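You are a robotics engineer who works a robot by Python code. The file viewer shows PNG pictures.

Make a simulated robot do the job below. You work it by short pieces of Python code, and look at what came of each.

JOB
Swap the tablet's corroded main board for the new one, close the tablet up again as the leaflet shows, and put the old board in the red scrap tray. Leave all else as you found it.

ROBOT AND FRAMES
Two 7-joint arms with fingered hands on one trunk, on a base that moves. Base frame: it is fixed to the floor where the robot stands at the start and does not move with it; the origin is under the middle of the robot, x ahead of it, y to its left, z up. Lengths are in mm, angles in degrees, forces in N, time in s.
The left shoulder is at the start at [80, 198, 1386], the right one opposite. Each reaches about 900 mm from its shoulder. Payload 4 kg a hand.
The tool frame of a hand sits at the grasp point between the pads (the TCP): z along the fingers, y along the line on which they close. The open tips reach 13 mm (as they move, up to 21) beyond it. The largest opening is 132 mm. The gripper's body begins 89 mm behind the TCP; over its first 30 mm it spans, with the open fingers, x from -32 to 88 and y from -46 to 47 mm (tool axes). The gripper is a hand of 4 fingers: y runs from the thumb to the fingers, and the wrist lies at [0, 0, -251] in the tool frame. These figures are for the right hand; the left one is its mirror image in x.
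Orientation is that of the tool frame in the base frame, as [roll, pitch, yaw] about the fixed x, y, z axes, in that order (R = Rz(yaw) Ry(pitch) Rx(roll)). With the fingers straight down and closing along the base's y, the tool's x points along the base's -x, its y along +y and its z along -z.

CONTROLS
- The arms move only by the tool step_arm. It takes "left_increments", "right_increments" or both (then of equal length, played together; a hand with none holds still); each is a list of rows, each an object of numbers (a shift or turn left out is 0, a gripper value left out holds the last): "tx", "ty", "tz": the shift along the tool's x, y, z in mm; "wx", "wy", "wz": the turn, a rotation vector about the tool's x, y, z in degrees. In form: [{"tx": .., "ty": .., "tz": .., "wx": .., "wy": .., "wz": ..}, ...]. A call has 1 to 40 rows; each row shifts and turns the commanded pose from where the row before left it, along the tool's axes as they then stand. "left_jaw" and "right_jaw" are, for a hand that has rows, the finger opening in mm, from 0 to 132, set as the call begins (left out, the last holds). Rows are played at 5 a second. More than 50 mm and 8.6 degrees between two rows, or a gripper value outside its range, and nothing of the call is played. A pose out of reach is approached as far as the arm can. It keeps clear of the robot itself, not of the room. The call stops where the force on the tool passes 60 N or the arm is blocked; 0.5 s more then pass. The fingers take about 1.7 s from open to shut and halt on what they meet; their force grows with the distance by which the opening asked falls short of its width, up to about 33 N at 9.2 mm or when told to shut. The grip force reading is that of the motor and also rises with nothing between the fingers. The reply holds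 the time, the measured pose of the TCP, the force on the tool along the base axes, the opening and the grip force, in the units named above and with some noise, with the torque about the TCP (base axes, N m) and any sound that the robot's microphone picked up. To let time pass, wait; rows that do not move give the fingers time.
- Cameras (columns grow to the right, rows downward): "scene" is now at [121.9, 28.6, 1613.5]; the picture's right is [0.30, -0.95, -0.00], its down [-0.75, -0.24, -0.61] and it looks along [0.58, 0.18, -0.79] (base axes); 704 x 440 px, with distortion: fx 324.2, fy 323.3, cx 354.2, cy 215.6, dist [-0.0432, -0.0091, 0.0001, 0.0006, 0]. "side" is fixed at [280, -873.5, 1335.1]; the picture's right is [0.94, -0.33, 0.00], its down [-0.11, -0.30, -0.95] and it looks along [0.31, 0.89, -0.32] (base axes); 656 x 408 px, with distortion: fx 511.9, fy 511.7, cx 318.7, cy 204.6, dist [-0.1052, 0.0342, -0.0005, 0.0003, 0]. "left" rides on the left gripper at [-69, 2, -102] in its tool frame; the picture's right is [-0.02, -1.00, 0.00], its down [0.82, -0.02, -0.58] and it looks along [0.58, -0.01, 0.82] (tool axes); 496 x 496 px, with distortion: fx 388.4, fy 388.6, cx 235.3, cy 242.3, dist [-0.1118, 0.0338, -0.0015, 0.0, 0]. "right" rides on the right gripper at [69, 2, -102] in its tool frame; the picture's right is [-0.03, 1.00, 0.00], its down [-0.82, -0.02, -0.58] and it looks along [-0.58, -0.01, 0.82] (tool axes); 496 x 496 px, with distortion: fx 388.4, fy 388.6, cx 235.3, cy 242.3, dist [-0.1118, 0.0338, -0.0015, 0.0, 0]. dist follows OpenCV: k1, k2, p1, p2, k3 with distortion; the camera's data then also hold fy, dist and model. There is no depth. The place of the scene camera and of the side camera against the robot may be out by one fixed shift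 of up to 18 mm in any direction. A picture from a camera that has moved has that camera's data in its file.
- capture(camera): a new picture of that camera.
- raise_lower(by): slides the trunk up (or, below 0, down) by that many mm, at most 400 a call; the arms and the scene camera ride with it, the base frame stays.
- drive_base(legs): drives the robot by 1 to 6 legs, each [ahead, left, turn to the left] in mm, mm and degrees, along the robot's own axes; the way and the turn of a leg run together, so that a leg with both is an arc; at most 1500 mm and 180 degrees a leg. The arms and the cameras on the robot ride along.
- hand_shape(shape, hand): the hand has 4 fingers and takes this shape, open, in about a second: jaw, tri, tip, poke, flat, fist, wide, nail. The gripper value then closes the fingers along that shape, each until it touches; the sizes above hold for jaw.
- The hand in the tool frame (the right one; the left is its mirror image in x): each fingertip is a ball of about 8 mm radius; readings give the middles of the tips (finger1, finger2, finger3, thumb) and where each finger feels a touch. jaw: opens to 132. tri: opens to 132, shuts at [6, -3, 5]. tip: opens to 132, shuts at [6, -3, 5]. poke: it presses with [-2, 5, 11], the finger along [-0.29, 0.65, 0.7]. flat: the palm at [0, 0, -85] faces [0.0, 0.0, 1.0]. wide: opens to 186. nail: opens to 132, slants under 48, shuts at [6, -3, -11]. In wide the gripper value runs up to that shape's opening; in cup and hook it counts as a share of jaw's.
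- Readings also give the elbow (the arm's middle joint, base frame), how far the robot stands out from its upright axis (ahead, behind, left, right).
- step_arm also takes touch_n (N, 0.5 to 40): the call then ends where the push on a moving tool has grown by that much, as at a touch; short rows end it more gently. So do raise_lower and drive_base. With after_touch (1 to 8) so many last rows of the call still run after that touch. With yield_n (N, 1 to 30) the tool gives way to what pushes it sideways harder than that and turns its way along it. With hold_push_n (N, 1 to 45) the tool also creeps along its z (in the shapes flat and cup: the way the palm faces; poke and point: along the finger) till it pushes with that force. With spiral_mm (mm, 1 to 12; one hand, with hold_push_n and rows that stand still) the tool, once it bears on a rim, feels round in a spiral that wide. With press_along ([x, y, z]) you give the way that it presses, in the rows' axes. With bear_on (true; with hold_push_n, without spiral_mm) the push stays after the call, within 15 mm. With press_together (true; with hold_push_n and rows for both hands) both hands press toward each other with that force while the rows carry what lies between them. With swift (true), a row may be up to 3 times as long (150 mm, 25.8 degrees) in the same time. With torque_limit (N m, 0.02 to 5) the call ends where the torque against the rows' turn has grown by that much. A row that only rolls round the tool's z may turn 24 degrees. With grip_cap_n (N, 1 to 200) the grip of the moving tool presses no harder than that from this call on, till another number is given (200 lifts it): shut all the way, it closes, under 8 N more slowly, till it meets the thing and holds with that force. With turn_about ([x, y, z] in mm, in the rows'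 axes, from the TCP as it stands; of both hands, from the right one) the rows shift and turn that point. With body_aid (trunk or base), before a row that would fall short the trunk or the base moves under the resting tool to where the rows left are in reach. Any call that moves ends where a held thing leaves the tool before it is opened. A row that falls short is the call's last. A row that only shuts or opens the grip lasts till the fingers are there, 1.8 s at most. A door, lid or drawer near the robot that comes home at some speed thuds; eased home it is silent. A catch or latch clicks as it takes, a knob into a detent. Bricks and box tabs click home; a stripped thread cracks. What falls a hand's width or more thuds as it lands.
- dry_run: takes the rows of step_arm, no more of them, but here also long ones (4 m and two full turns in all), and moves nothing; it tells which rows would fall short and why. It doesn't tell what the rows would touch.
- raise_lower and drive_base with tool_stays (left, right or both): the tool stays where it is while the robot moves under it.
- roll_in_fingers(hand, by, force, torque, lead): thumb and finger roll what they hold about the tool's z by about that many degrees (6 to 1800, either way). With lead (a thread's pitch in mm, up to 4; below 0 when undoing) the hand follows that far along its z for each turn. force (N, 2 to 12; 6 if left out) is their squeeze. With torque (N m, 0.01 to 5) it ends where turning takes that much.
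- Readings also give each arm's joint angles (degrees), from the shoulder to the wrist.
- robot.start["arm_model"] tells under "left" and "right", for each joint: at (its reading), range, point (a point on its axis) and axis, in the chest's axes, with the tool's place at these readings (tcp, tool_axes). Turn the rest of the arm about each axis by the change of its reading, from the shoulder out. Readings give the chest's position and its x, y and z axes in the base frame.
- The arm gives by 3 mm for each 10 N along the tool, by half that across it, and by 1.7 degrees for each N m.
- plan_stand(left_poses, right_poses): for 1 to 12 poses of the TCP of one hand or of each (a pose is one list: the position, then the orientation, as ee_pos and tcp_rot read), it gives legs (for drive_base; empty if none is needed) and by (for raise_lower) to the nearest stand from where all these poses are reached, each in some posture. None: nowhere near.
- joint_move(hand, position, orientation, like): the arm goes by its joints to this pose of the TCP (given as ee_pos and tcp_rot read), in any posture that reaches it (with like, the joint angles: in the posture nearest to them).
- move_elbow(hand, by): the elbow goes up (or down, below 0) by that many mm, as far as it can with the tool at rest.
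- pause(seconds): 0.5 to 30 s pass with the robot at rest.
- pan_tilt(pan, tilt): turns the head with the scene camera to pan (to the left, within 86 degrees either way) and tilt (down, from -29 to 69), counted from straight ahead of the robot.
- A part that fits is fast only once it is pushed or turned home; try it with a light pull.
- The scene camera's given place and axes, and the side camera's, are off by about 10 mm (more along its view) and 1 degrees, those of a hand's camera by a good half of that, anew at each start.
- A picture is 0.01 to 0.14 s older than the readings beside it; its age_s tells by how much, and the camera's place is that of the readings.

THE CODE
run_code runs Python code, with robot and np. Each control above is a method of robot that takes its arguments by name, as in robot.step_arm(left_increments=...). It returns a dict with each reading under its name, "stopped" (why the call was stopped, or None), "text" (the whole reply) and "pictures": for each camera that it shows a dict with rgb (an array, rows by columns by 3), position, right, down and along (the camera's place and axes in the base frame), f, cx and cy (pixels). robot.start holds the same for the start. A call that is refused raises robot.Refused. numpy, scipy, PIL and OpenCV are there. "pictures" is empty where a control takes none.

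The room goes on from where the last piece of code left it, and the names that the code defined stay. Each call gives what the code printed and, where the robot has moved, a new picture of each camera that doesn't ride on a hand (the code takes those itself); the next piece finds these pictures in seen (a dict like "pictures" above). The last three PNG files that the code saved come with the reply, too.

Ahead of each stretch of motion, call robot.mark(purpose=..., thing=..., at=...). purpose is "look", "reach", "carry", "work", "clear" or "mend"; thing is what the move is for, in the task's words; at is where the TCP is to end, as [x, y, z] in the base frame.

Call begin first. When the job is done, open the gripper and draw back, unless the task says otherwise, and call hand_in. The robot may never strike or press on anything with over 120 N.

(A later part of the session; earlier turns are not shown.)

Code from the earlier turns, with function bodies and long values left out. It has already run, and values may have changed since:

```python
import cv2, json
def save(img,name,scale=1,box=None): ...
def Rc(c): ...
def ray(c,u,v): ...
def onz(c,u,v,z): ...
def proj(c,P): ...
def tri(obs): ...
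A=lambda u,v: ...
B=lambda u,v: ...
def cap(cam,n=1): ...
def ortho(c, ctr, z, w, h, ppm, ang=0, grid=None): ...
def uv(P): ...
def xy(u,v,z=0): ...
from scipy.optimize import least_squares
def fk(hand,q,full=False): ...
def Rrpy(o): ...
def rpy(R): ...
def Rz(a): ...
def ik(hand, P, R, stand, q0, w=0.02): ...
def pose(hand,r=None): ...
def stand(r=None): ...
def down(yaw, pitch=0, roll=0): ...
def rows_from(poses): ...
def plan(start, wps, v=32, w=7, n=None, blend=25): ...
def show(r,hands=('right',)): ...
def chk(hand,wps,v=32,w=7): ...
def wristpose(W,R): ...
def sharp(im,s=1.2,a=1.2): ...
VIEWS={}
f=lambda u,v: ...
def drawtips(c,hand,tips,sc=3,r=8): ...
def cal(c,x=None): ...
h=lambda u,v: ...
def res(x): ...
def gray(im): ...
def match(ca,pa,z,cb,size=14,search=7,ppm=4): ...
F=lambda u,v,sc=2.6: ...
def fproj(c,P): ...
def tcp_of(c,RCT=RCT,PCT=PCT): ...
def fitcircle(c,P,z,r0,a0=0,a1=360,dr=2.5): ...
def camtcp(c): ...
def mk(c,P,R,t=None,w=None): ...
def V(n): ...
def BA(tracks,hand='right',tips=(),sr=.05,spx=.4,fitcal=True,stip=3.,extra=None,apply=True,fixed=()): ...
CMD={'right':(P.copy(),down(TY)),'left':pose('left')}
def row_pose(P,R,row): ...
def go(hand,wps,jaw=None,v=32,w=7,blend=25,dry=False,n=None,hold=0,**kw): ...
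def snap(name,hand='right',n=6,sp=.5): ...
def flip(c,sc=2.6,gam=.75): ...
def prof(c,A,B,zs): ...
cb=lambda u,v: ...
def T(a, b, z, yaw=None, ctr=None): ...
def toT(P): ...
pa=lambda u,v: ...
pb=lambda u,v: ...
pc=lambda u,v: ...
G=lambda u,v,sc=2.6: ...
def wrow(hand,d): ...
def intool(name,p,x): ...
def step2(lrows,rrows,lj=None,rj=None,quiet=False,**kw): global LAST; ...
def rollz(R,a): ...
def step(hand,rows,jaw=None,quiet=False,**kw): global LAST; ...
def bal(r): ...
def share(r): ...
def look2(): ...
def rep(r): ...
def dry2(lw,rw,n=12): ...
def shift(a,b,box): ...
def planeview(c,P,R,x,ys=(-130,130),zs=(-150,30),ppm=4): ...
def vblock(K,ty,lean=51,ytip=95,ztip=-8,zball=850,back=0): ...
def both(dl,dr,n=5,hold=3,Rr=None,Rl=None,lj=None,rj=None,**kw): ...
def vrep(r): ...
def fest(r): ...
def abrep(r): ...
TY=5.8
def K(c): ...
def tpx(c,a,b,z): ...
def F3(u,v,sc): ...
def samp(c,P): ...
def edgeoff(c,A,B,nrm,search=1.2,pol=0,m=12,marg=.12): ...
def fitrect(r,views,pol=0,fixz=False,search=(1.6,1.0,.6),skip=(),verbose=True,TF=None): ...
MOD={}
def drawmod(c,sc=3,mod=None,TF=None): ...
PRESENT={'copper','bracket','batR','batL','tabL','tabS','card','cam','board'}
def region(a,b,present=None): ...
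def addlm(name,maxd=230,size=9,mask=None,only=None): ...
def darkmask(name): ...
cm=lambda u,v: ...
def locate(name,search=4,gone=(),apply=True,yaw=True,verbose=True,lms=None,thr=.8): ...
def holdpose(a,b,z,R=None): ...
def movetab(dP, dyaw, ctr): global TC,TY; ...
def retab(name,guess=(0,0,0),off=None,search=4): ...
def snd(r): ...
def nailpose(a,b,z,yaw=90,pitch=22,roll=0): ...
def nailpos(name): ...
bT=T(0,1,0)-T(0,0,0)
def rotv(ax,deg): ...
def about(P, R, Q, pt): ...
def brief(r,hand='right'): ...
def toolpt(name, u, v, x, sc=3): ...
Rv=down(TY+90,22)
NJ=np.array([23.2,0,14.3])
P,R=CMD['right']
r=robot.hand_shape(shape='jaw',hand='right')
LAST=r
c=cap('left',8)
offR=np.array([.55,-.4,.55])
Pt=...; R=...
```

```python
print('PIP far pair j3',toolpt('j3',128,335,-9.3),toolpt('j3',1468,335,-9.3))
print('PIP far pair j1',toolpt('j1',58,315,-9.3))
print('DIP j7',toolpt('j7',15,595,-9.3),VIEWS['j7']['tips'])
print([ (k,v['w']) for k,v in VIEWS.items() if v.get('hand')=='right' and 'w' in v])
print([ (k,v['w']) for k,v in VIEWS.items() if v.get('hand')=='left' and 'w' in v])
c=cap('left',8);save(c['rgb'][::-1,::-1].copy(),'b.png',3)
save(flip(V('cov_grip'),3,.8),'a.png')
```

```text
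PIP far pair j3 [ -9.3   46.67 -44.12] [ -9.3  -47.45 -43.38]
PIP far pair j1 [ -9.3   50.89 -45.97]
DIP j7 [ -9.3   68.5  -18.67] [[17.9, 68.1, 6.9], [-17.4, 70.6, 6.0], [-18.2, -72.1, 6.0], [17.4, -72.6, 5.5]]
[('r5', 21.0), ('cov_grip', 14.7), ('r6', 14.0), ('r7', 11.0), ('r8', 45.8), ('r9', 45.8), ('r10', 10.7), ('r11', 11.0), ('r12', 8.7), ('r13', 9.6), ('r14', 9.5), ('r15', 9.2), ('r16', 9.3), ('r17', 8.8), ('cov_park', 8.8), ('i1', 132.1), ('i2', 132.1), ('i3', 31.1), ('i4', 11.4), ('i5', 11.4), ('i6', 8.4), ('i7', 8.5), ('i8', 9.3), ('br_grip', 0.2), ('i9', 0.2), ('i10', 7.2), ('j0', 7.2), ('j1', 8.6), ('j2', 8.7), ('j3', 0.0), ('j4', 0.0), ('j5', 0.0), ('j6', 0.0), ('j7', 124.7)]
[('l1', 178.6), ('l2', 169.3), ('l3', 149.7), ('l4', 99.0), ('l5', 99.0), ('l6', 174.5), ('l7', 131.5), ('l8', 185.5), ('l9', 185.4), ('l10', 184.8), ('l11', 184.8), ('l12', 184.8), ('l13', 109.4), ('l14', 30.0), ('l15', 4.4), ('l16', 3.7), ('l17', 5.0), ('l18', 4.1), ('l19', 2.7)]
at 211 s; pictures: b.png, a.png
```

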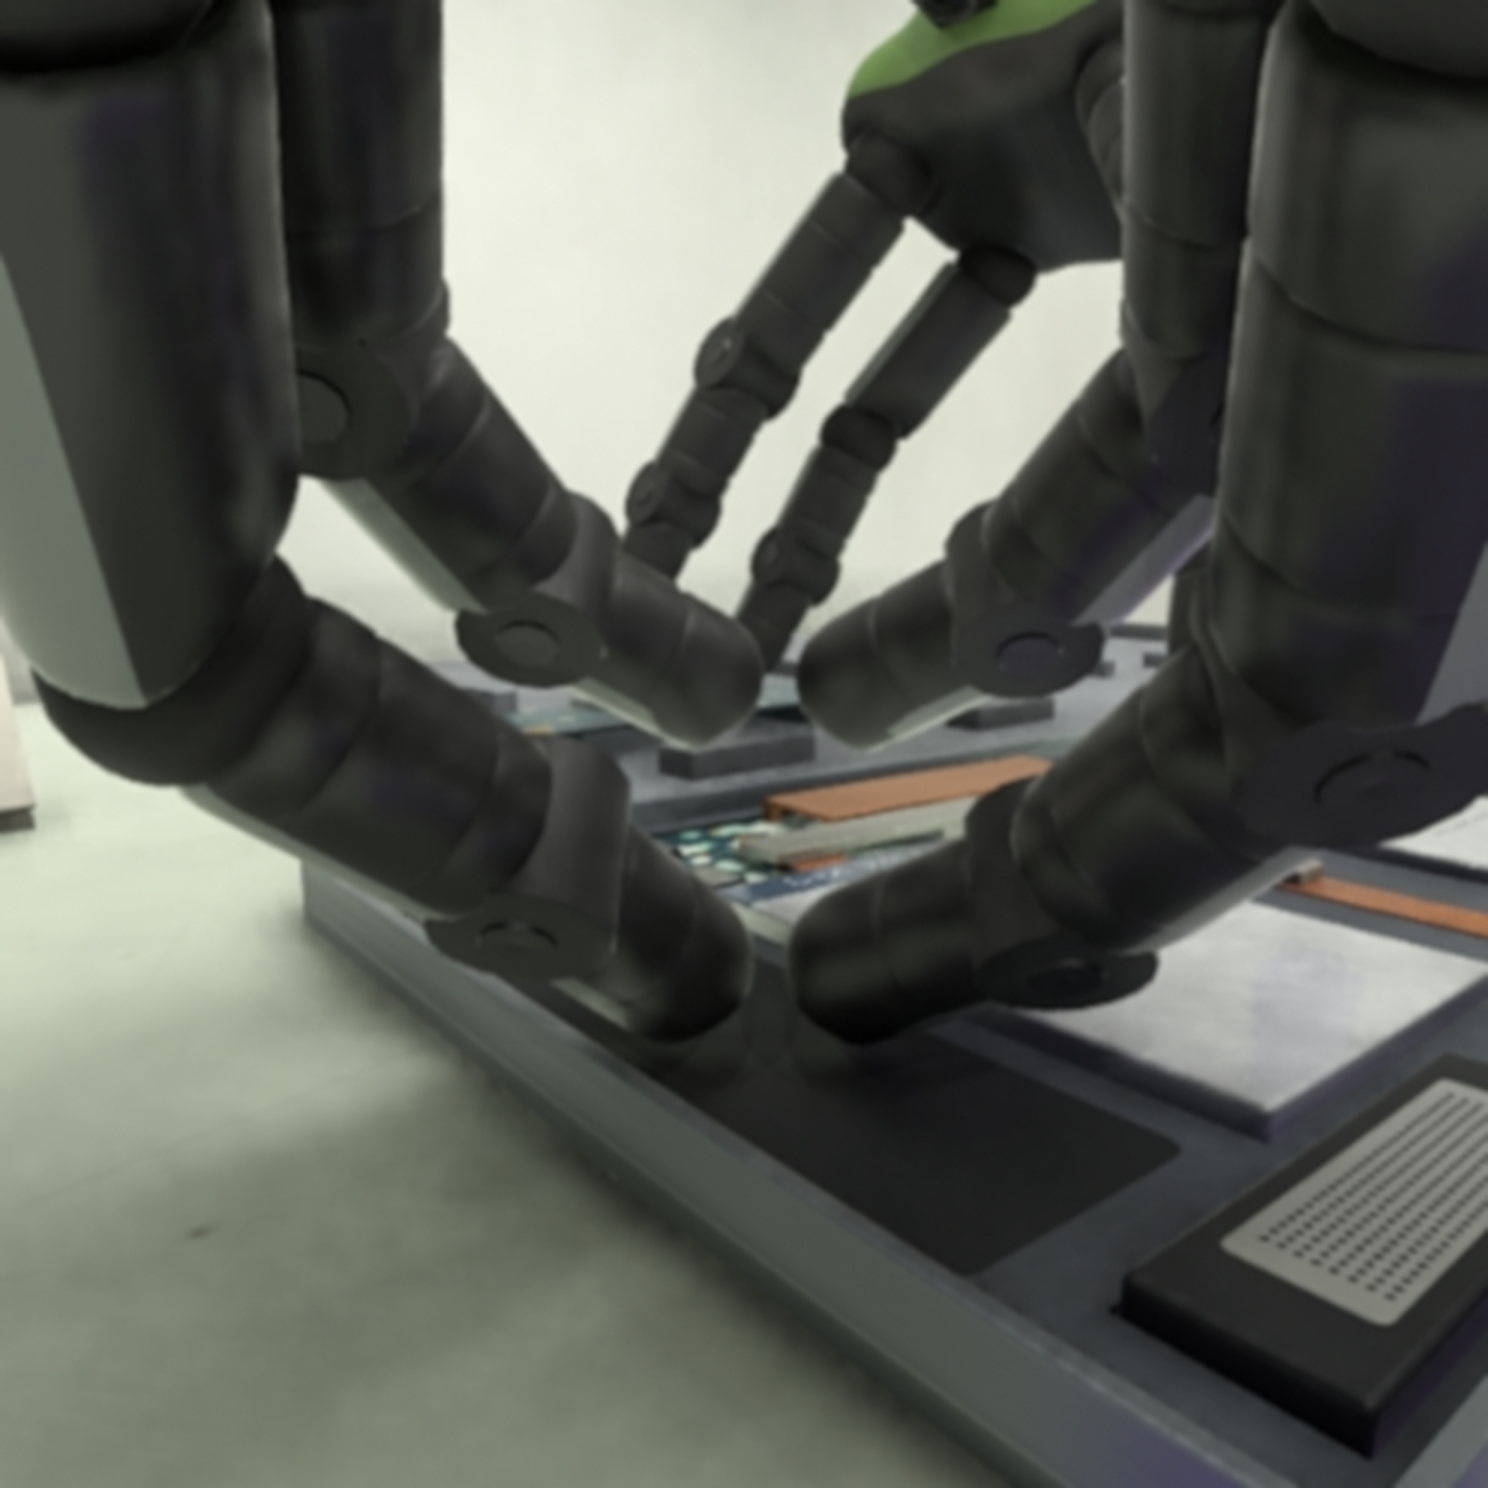

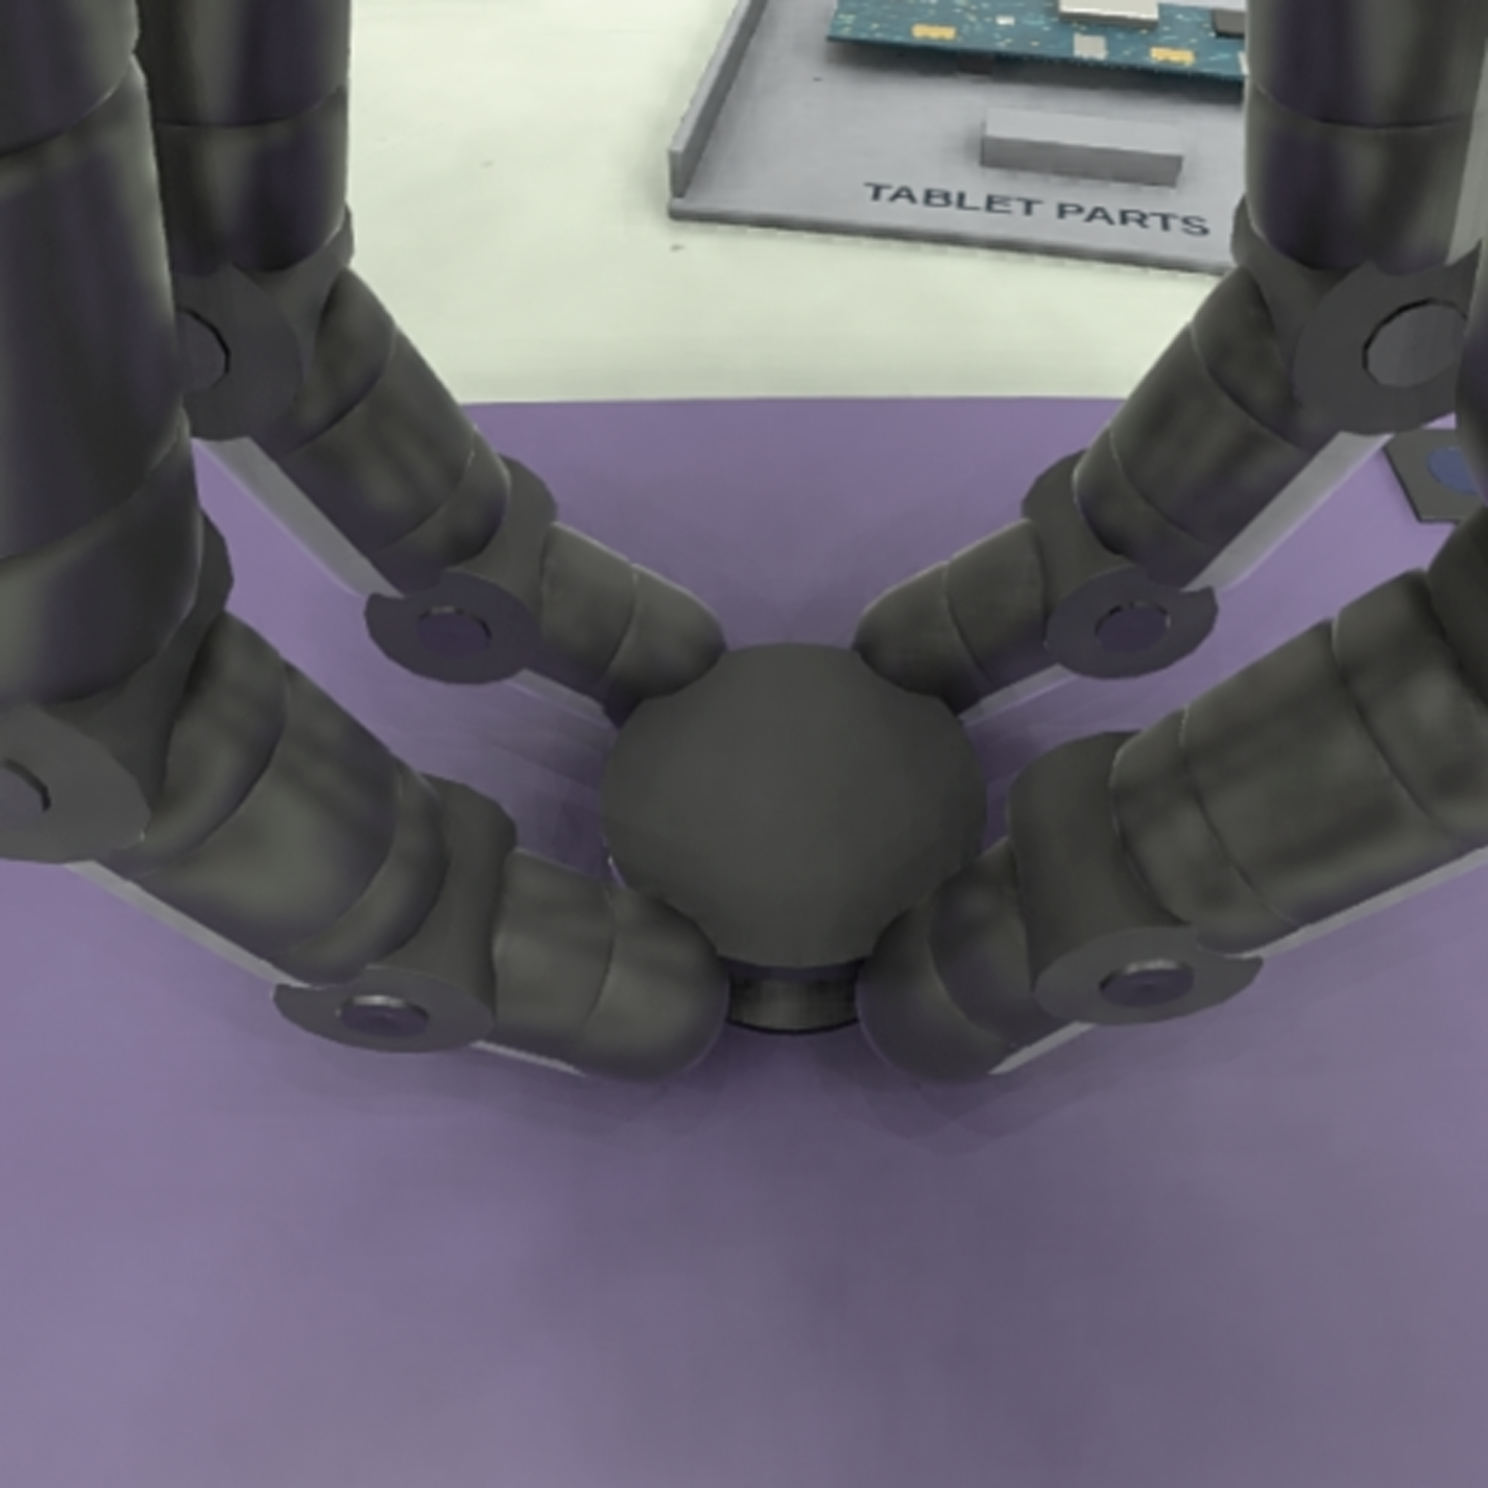

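```python
def sym(n,p,q,x=-9.3):
    a,b=toolpt(n,*p,x),toolpt(n,*q,x);return np.array([(a[1]-b[1])/2,(a[2]+b[2])/2])
D=[(sym('j1',(58,315),(1530,318)) if 0 else np.array([50.9,-46]),sym('j1',(413,582),(1182,572)),np.array([11.9,-10.6])),
   (sym('j3',(128,335),(1468,335)),sym('j3',(486,586),(1108,575)),np.array([5.5,-12.])),
   (sym('cov_grip',(180,355),(1420,345)),sym('cov_grip',(452,630),(1133,628)),np.array([np.mean(np.abs(np.array(VIEWS['cov_grip']['tips'])[1:3,1])),np.mean(np.array(VIEWS['cov_grip']['tips'])[1:3,2])]))]
for d in D:
    a2=np.degrees(np.arctan2(*(d[1]-d[0])*[-1,1]));a3=np.degrees(np.arctan2(*(d[2]-d[1])*[-1,1]))
    print(d,np.linalg.norm(d[1]-d[0]),np.linalg.norm(d[2]-d[1]),a2,a3)
def ffk(p,q):
    y0,z0,L1,L2,L3,k=p;a=np.cumsum([q[0],q[1],k*q[1]]);pts=[np.array([y0,z0])]
    for L,t in zip((L1,L2,L3),a):pts.append(pts[-1]+L*np.array([-np.sin(t),np.cos(t)]))
    return np.array(pts),np.degrees(a)
def res(x):
    p=x[:6];o=[]
    for i,d in enumerate(D):o+=list((ffk(p,x[6+2*i:8+2*i])[0][1:]-np.array(d)).ravel())
    o+=list((ffk(p,x[12:14])[0][3]-[74,5]))+[x[13]*1.-.15,(p[1]+88)*.1,(p[0]-34)*.1]
    return o
r_=least_squares(res,[34,-88,48,32,23,.75,-.35,.9,-.3,.9,-.3,.7,-.5,.2]);FP=r_.x[:6];print(FP,np.round(r_.fun,1),np.degrees(r_.x[6:]))
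def fik(y,z):
    q=least_squares(lambda q:ffk(FP,q)[0][3]-[y,z],[-.4,.7]).x;return ffk(FP,q)
for w in(0,5,15,30,40,56,74,100,132):print('jaw',w,90-fik(w/2+8,5)[1][2],'| z=-11',90-fik(w/2+8,-11)[1][2])
for n in('i3','i4','i6','r8'):print(n,VIEWS[n]['w'],VIEWS[n]['tips'])
```

```text
(array([ 50.9, -46. ]), array([ 32.85, -18.96]), array([ 11.9, -10.6])) 32.504644166102295 22.562143128013847 33.72273112762999 68.2384764451568
(array([ 47.06, -43.75]), array([ 26.57, -18.44]), array([  5.5, -12. ])) 32.56091985560721 22.034431103199502 38.98569096431877 73.0111653164751
(array([ 43.93, -42.35]), array([ 30.61, -12.24]), array([13.95,  4.1 ])) 32.93061224045439 23.33184996588203 23.861251649313715 45.55112148026453
[ 28.52 -85.16  45.39  32.75  22.71   0.53] [ 0.4  0.1  0.   0.2 -0.2  0.1  0.3 -0.1  0.2  0.  -0.5  0.2 -0.5  0.1
 -0.   0.1  0.3 -0.5 -0.1 -0.1 -0.1  0.3 -0.5] [-30.1   64.32 -24.56  63.58 -19.23  42.41 -27.66   1.33]
jaw 0 45.09656585348578 | z=-11 19.14953370464292
jaw 5 45.60885413076423 | z=-11 20.181174765721096
jaw 15 47.116385043429474 | z=-11 22.630748231255055
jaw 30 50.45742306578409 | z=-11 27.213094091436403
jaw 40 53.33719587778163 | z=-11 30.825635968592636
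jaw 56 58.95351643158223 | z=-11 37.43547869084092
jaw 74 66.7264928531082 | z=-11 45.94160594431594
jaw 100 81.06963734932883 | z=-11 59.93916449595166
jaw 132 116.77014271221168 | z=-11 79.97637122209093
i3 31.1 [[17.8, 24.1, -10.8], [-18.1, 23.7, -11.6], [-18.4, -23.9, -10.5], [17.7, -24.3, -11.7]]
i4 11.4 [[18.1, 13.9, -11.1], [-17.9, 14.6, -11.8], [-18.2, -15.1, -11.0], [17.5, -14.4, -11.1]]
i6 8.4 [[17.8, 12.1, -11.9], [-17.3, 12.1, -10.8], [-17.4, -11.8, -10.9], [17.9, -12.1, -10.6]]
r8 45.8 [[18.0, 31.4, 5.5], [-17.9, 31.2, 5.2], [-18.6, -31.1, 5.2], [19.0, -30.8, 4.9]]
at 211 s; pictures: none, as the robot has not moved
```

```python
snap('j8','right',24);VIEWS['j8']['P']=VIEWS['j7']['P'].copy();VIEWS['j8']['R']=VIEWS['j7']['R'].copy()
cl=cap('left',1);cl['hand']='left';PL,RL=camtcp(cl);print(PL,pose('left')[0],LAST['left_fingertips'])
def crop(n,ctr,half=34,sc=11):
    c=V(n);p=fproj(c,ctr)[0];g=sharp(c['rgb']) if 0 else c['rgb']
    M=np.array([[-sc,0,sc*(p[0]+half)],[0,-sc,sc*(p[1]+half)]],float)
    im=cv2.warpAffine(g,M,(2*half*sc,2*half*sc),flags=cv2.INTER_LANCZOS4)
    im=np.clip(255*(im/255.)**.7*1.15,0,255).astype(np.uint8)
    return im,(lambda X:(fproj(c,X)@M[:,:2].T+M[:,2]))
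ball=PL+RL@np.array([18,10.,5]);ball2=PL+RL@np.array([18,-10.,5]);print(toT(ball),toT(ball2))
ims=[]
for n in('j4','j8'):
    im,f=crop(n,ball if toT(ball)[1]>toT(ball2)[1] else ball2);ims.append(im)
save(np.hstack(ims),'a.png')
```

```text
[798.99 195.56 870.46] [799.2 195.8 870.7] [[-17.8, 9.3, 4.3], [18.0, 9.6, 4.9], [17.9, -9.8, 5.0], [-19.1, -8.9, 5.6]]
[-77.91   1.85 879.18] [-93.22  14.72 879.36]
at 211 s; pictures: a.png
```

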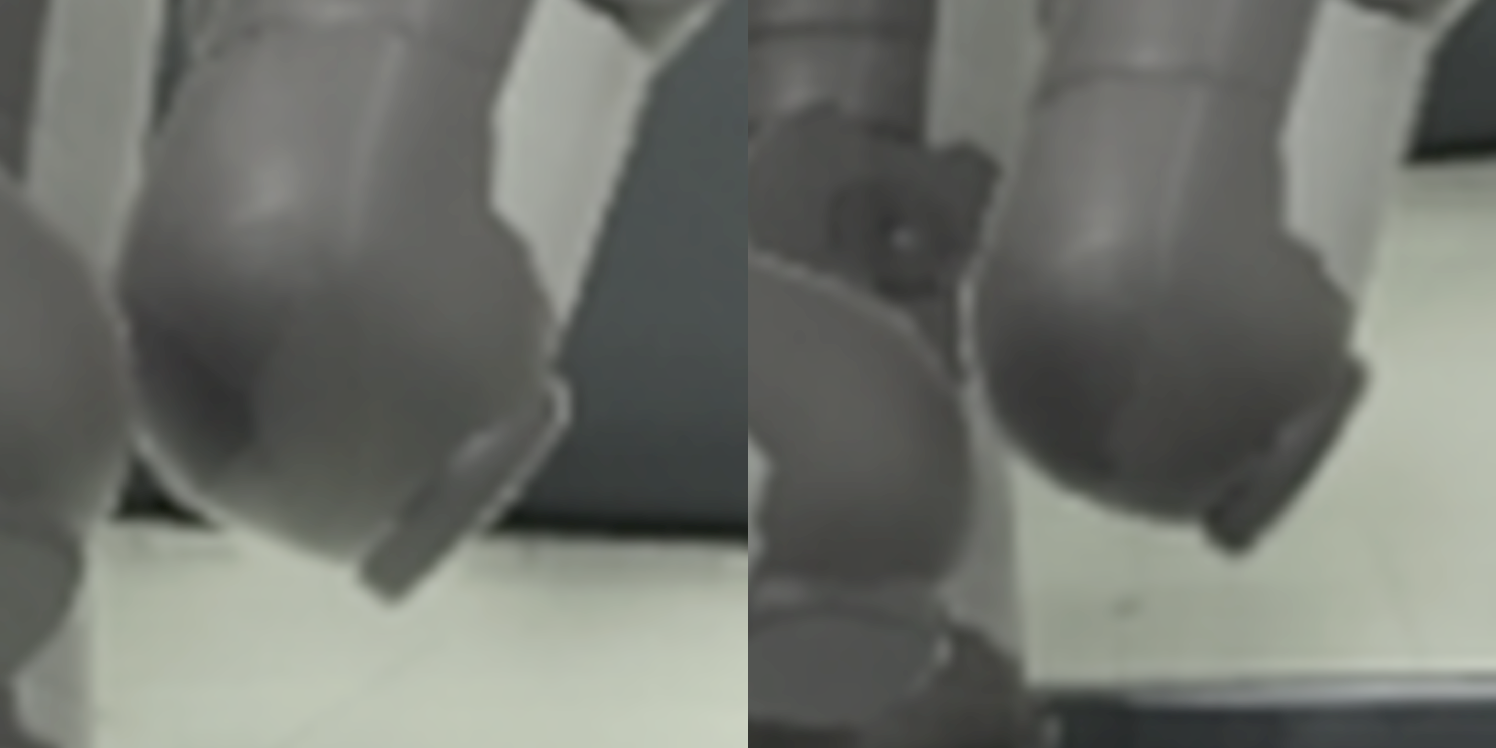

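```python
th=np.radians(45.6);sg=-1 if toT(ball2)[1]>toT(ball)[1] else 1
ax=RL@np.array([0,-sg*np.cos(th),np.sin(th)]);nb=RL@np.array([0,sg*np.sin(th),np.cos(th)]);ex=RL[:,0];B0=ball2 if sg<0 else ball
F_={n:crop(n,B0)[1] for n in('j4','j8')}
obs={'j4':dict(c=[(393,607),(355,572),(572,402),(548,372)],s=[(115,310),(128,410),(175,487),(260,540),(340,562),(500,215),(545,295),(130,215)]),
     'j8':dict(c=[(490,560),(452,528),(620,380),(600,352)],s=[(226,310),(245,405),(300,475),(370,510),(440,523),(548,240),(595,295)])}
def res(x):
    B=B0+x[:3];hw,s,n0,n1,rad=x[3:8];o=[]
    for n,f in F_.items():
        sh=x[8:10] if n=='j8' else 0
        C=np.array([B+ax*s+ex*e*hw+nb*m for e,m in((-1,n1),(-1,n0),(1,n1),(1,n0))])
        o+=list((f(C)+sh-obs[n]['c']).ravel())
        p=f(B[None])[0]+sh;d=np.linalg.norm(B-V(n)['position']);e=np.cross(B-V(n)['position'],[0,0,1]);e/=np.linalg.norm(e)
        rp=np.linalg.norm(f((B+e*rad)[None])[0]+sh-p)
        o+=list(np.linalg.norm(np.array(obs[n]['s'])-p,axis=1)-rp)
    return np.r_[o,x[:3]*3,x[8:10]*.3]
r_=least_squares(res,[0,0,0,5.2,6.5,5,6.5,8,0,0]);print(np.round(r_.x,2));print(np.round(r_.fun));print(np.sqrt(np.diag(np.linalg.inv(r_.jac.T@r_.jac)))*6)
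for n in F_:
    d=B0-V(n)['position'];d/=np.linalg.norm(d);print(n,d@ax,d@nb,d@ex)
```

```text
[-2.14  2.06  0.81  7.05  3.41  5.8   7.43  7.89 73.01 -3.1 ]
[ -9.  -2.  -7.  12.  13.  -6.  -1.   1.   1.  -1.   1.   1.  13.  -3.
   8.  18.   3. -22.   6.  -3.   5.   3. -11.  16.  -4. -10. -10.  -8.
   4. -18.   4.  -6.   6.   2.  22.  -1.]
[0.35 1.74 0.35 0.14 0.17 0.17 0.17 0.1  4.92 7.75]
j4 -0.7225816550817307 0.24790651797626512 -0.6453046645455386
j8 -0.5769398785491152 0.22555465075540435 -0.785025780508092
at 211 s; pictures: none, as the robot has not moved
```

```python
def toolproj(name,pt):
    v=VIEWS[name];return fproj(V(name),np.atleast_2d(pt)@v['R'].T+v['P'])
def cropT(n,pt,hx=60,hy=30,sc=12):
    c=V(n);p=toolproj(n,pt)[0]
    M=np.array([[-sc,0,sc*(p[0]+hx)],[0,-sc,sc*(p[1]+hy)]],float)
    im=cv2.warpAffine(c['rgb'],M,(2*hx*sc,2*hy*sc),flags=cv2.INTER_LANCZOS4)
    im=np.clip(255*(im/255.)**.6*1.2,0,255).astype(np.uint8)
    return im,(lambda X:(toolproj(n,X)@M[:,:2].T+M[:,2]))
def nailbox(y,z,x,sg,s0=1.2,s1=6.8,n0=4.8,n1=6.4,hw=5.2):
    th=np.radians(90-fik(y,z)[1][2]);ax=np.array([0,-sg*np.cos(th),np.sin(th)]);nb=np.array([0,sg*np.sin(th),np.cos(th)])
    return np.array([np.array([x+e*hw,sg*y,z])+ax*s+nb*m for e in(-1,1) for s in(s0,s1) for m in(n0,n1)])
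ED=[(0,1),(0,2),(1,3),(2,3),(4,5),(4,6),(5,7),(6,7),(0,4),(1,5),(2,6),(3,7)]
out=[]
for n,pt,x in(('i10',[20,0,-7],18),('i10',[-16,0,-7],-18)):
    im,f=cropT(n,pt)
    for sg in(1,):
        q=f(nailbox(12.2,-11,x,sg))
        for i,j in ED:cv2.line(im,tuple(map(int,q[i])),tuple(map(int,q[j])),(255,0,255),1,cv2.LINE_AA)
    for sg in(1,-1):
        B=np.array([x,sg*12.2,-11.]);d=B-[69,2,-102];d/=np.linalg.norm(d);e1=np.cross(d,[0,1,0]);e1/=np.linalg.norm(e1);e2=np.cross(d,e1)
        for p in f(np.array([B+8*(e1*np.cos(t)+e2*np.sin(t)) for t in np.linspace(0,6.28,40)])):cv2.circle(im,tuple(map(int,p)),1,(0,255,255),-1)
    out.append(im)
save(np.vstack(out),'a.png')
```

```text
at 211 s; pictures: a.png
```

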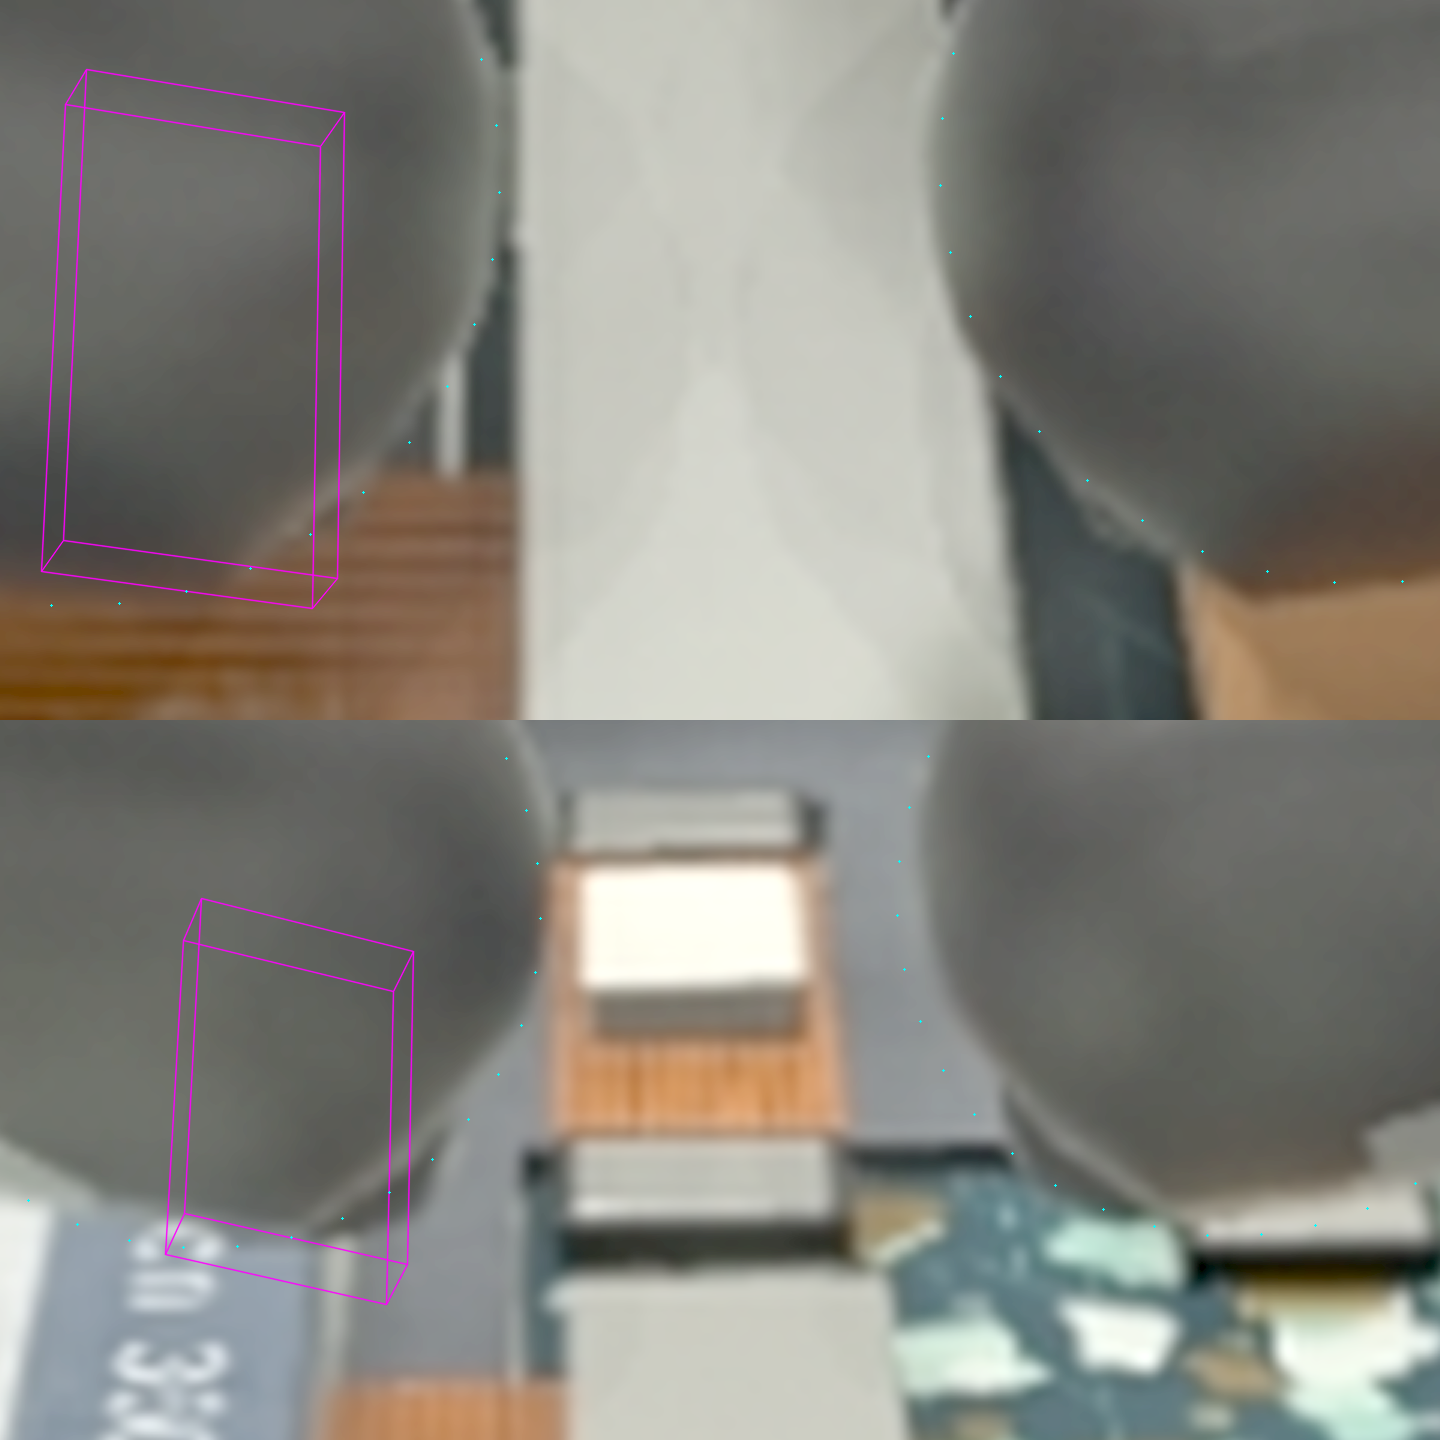

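```python
out=[]
for n,z in(('i3',-7),('i4',-7),('i6',-7),('j6',-7),('r8',9),('r9',9)):
    w=VIEWS[n]['w'];row=[]
    for sg in(1,-1):
        im,f=cropT(n,[-15,sg*(w/2+5),z+1],hx=28,hy=14,sc=13);row.append(im)
    out.append(np.hstack(row))
save(np.vstack(out[:3]),'a.png');save(np.vstack(out[3:]),'b.png')
```

```text
at 211 s; pictures: a.png, b.png
```

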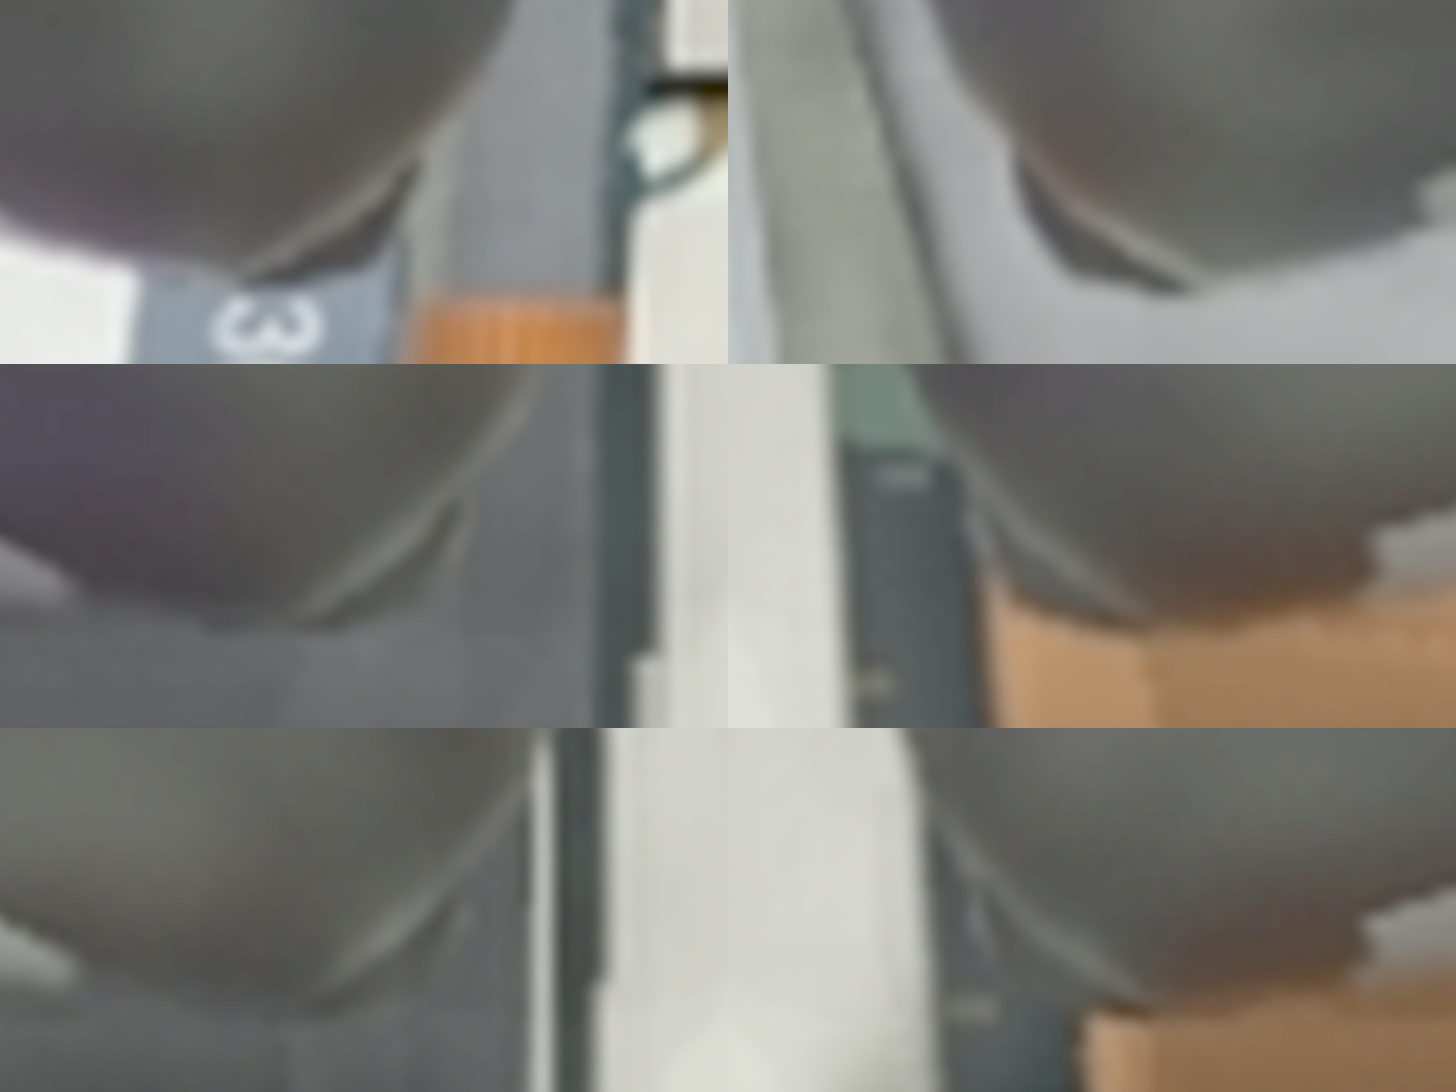

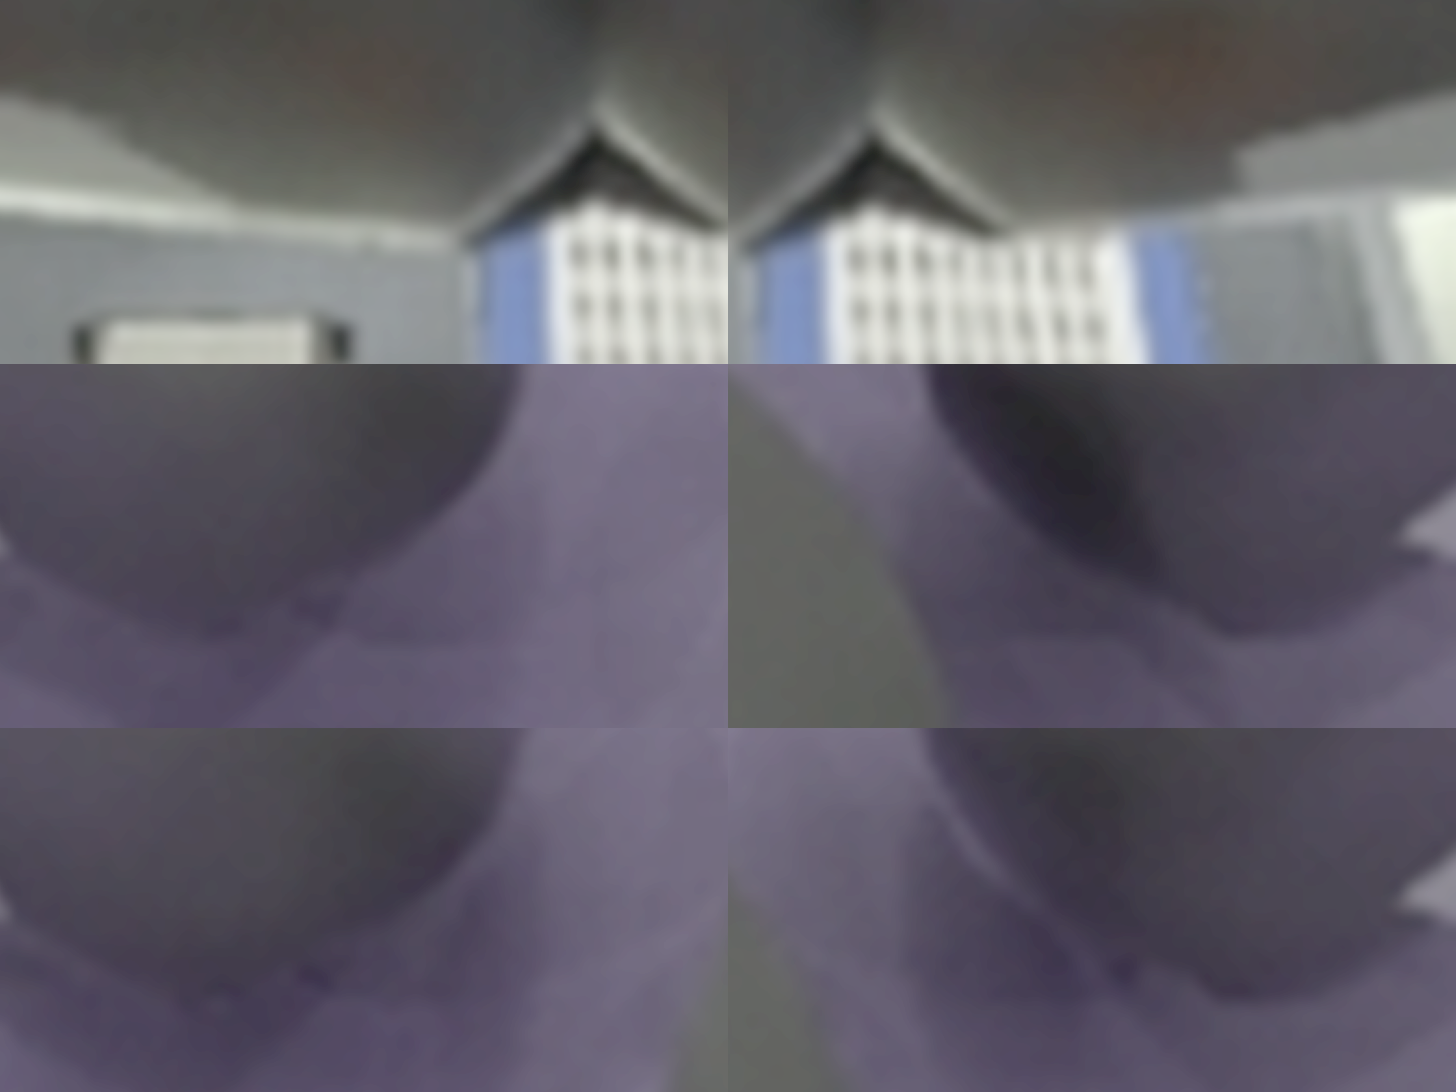

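```python
BJ=np.array([18,0,5.]);BN=np.array([18,0,-11.])
def capsules(P,R,w,zt=5,left=False):
    pts,_=fik(w/2+8,zt);out=[]
    for x in(18,-18):
        for sg in(1,-1):
            for A,B in zip(pts[:-1],pts[1:]):
                for t in np.linspace(0,1,5):q=A+(B-A)*t;out.append([x,sg*q[0],q[1],10])
    m=-1 if left else 1
    for z in(-110,-140,-170,-200,-240):out.append([0,0,z,46])
    for z in(-108,-125,-140):out.append([m*75,2,z,18])
    out=np.array(out,float);out[:,:3]=out[:,:3]@R.T+P;return out
def clear(wps,w0,w1,zt=5,other=None):
    A=capsules(*pose('left'),5,5,True) if other is None else other;pl=plan(CMD['right'],wps);o=[]
    for i,(P,R) in enumerate(pl):
        B=capsules(P,R,w0+(w1-w0)*min(1,i/8),zt);d=np.linalg.norm(A[:,None,:3]-B[None,:,:3],axis=2)-A[:,None,3]-B[None,:,3];o.append((round(d.min()),round((B[:,2]-B[:,3]).min())))
    return o
Rcu=down(TY,30)
Pcu=T(-.3,61,857.2)-Rcu@BJ
wps=[(CMD['right'][0]+[0,-8,8],down(TY+50,24)),(Pcu-offR+[0,0,7],Rcu)]
print(clear(wps,132,64));go('right',wps,dry=True)
```

```text
[(22, 861), (20, 862), (17, 862), (14, 864), (14, 865), (15, 866), (20, 866), (26, 866), (31, 865), (28, 864), (26, 862), (25, 859), (25, 857), (26, 856), (28, 854), (29, 854)]
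15 rows: every row is in reach
at 211 s; pictures: scene, side
```

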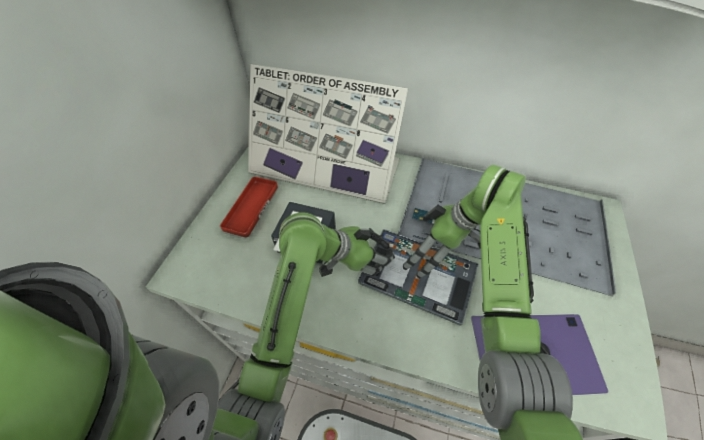

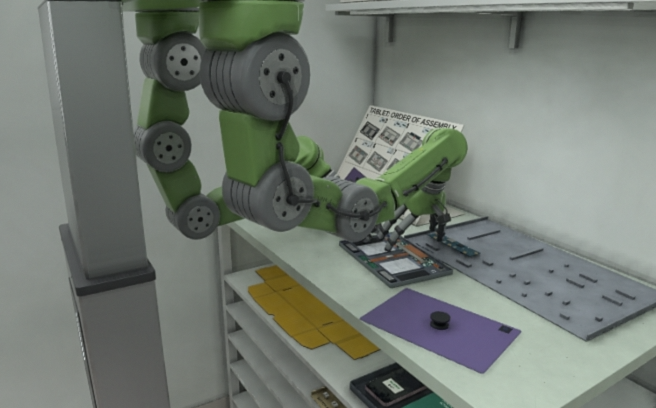

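```python
def look(name,n=4,off=None,gone=('bracket',),pt=None,search=4,show_=True,box=None,sc=3):
    global offR
    snap(name,'right',n);v=VIEWS[name];v['P']=v['P0']+(offR if off is None else np.array(off,float))
    locate(name,search=search,gone=gone,verbose=False);q=locate(name,search=2,gone=gone)
    if pt is not None:print('  point',np.round(toT(v['P']+v['R']@pt),2))
    if show_:save(drawmod(V(name),sc,{k:m for k,m in MOD.items() if k in PRESENT or k=='rim'}),'a.png',1,box)
    return v['P']-v['P0']
robot.mark(purpose='reach',thing='copper plate',at=list(map(float,Pcu)))
r=go('right',wps,jaw=64,grip_cap_n=200,hold=2,quiet=True);brief(r)
o=look('k1',pt=BJ)
```

```text
t 214.1 None w 64.0 gf 0.1 F [0.15, 0.35, -0.26] Fo [-0.46, 0.85, 3.36] 
  touch None 
  tips [[17.8, 40.5, 5.6], [-17.4, 40.3, 4.9], [-17.9, -38.6, 4.6], [18.5, -40.8, 5.7]]
locate k1 n 36 inl 36 med 0.45 TCP(T) [ -0.36  73.31 878.24] vis-cmd [-0.23 -0.4   1.26] dyaw -0.06 sd [0.06 0.03 0.06 0.04]
  point [ -0.34  60.22 864.92]
at 214 s; pictures: scene, side, a.png
```

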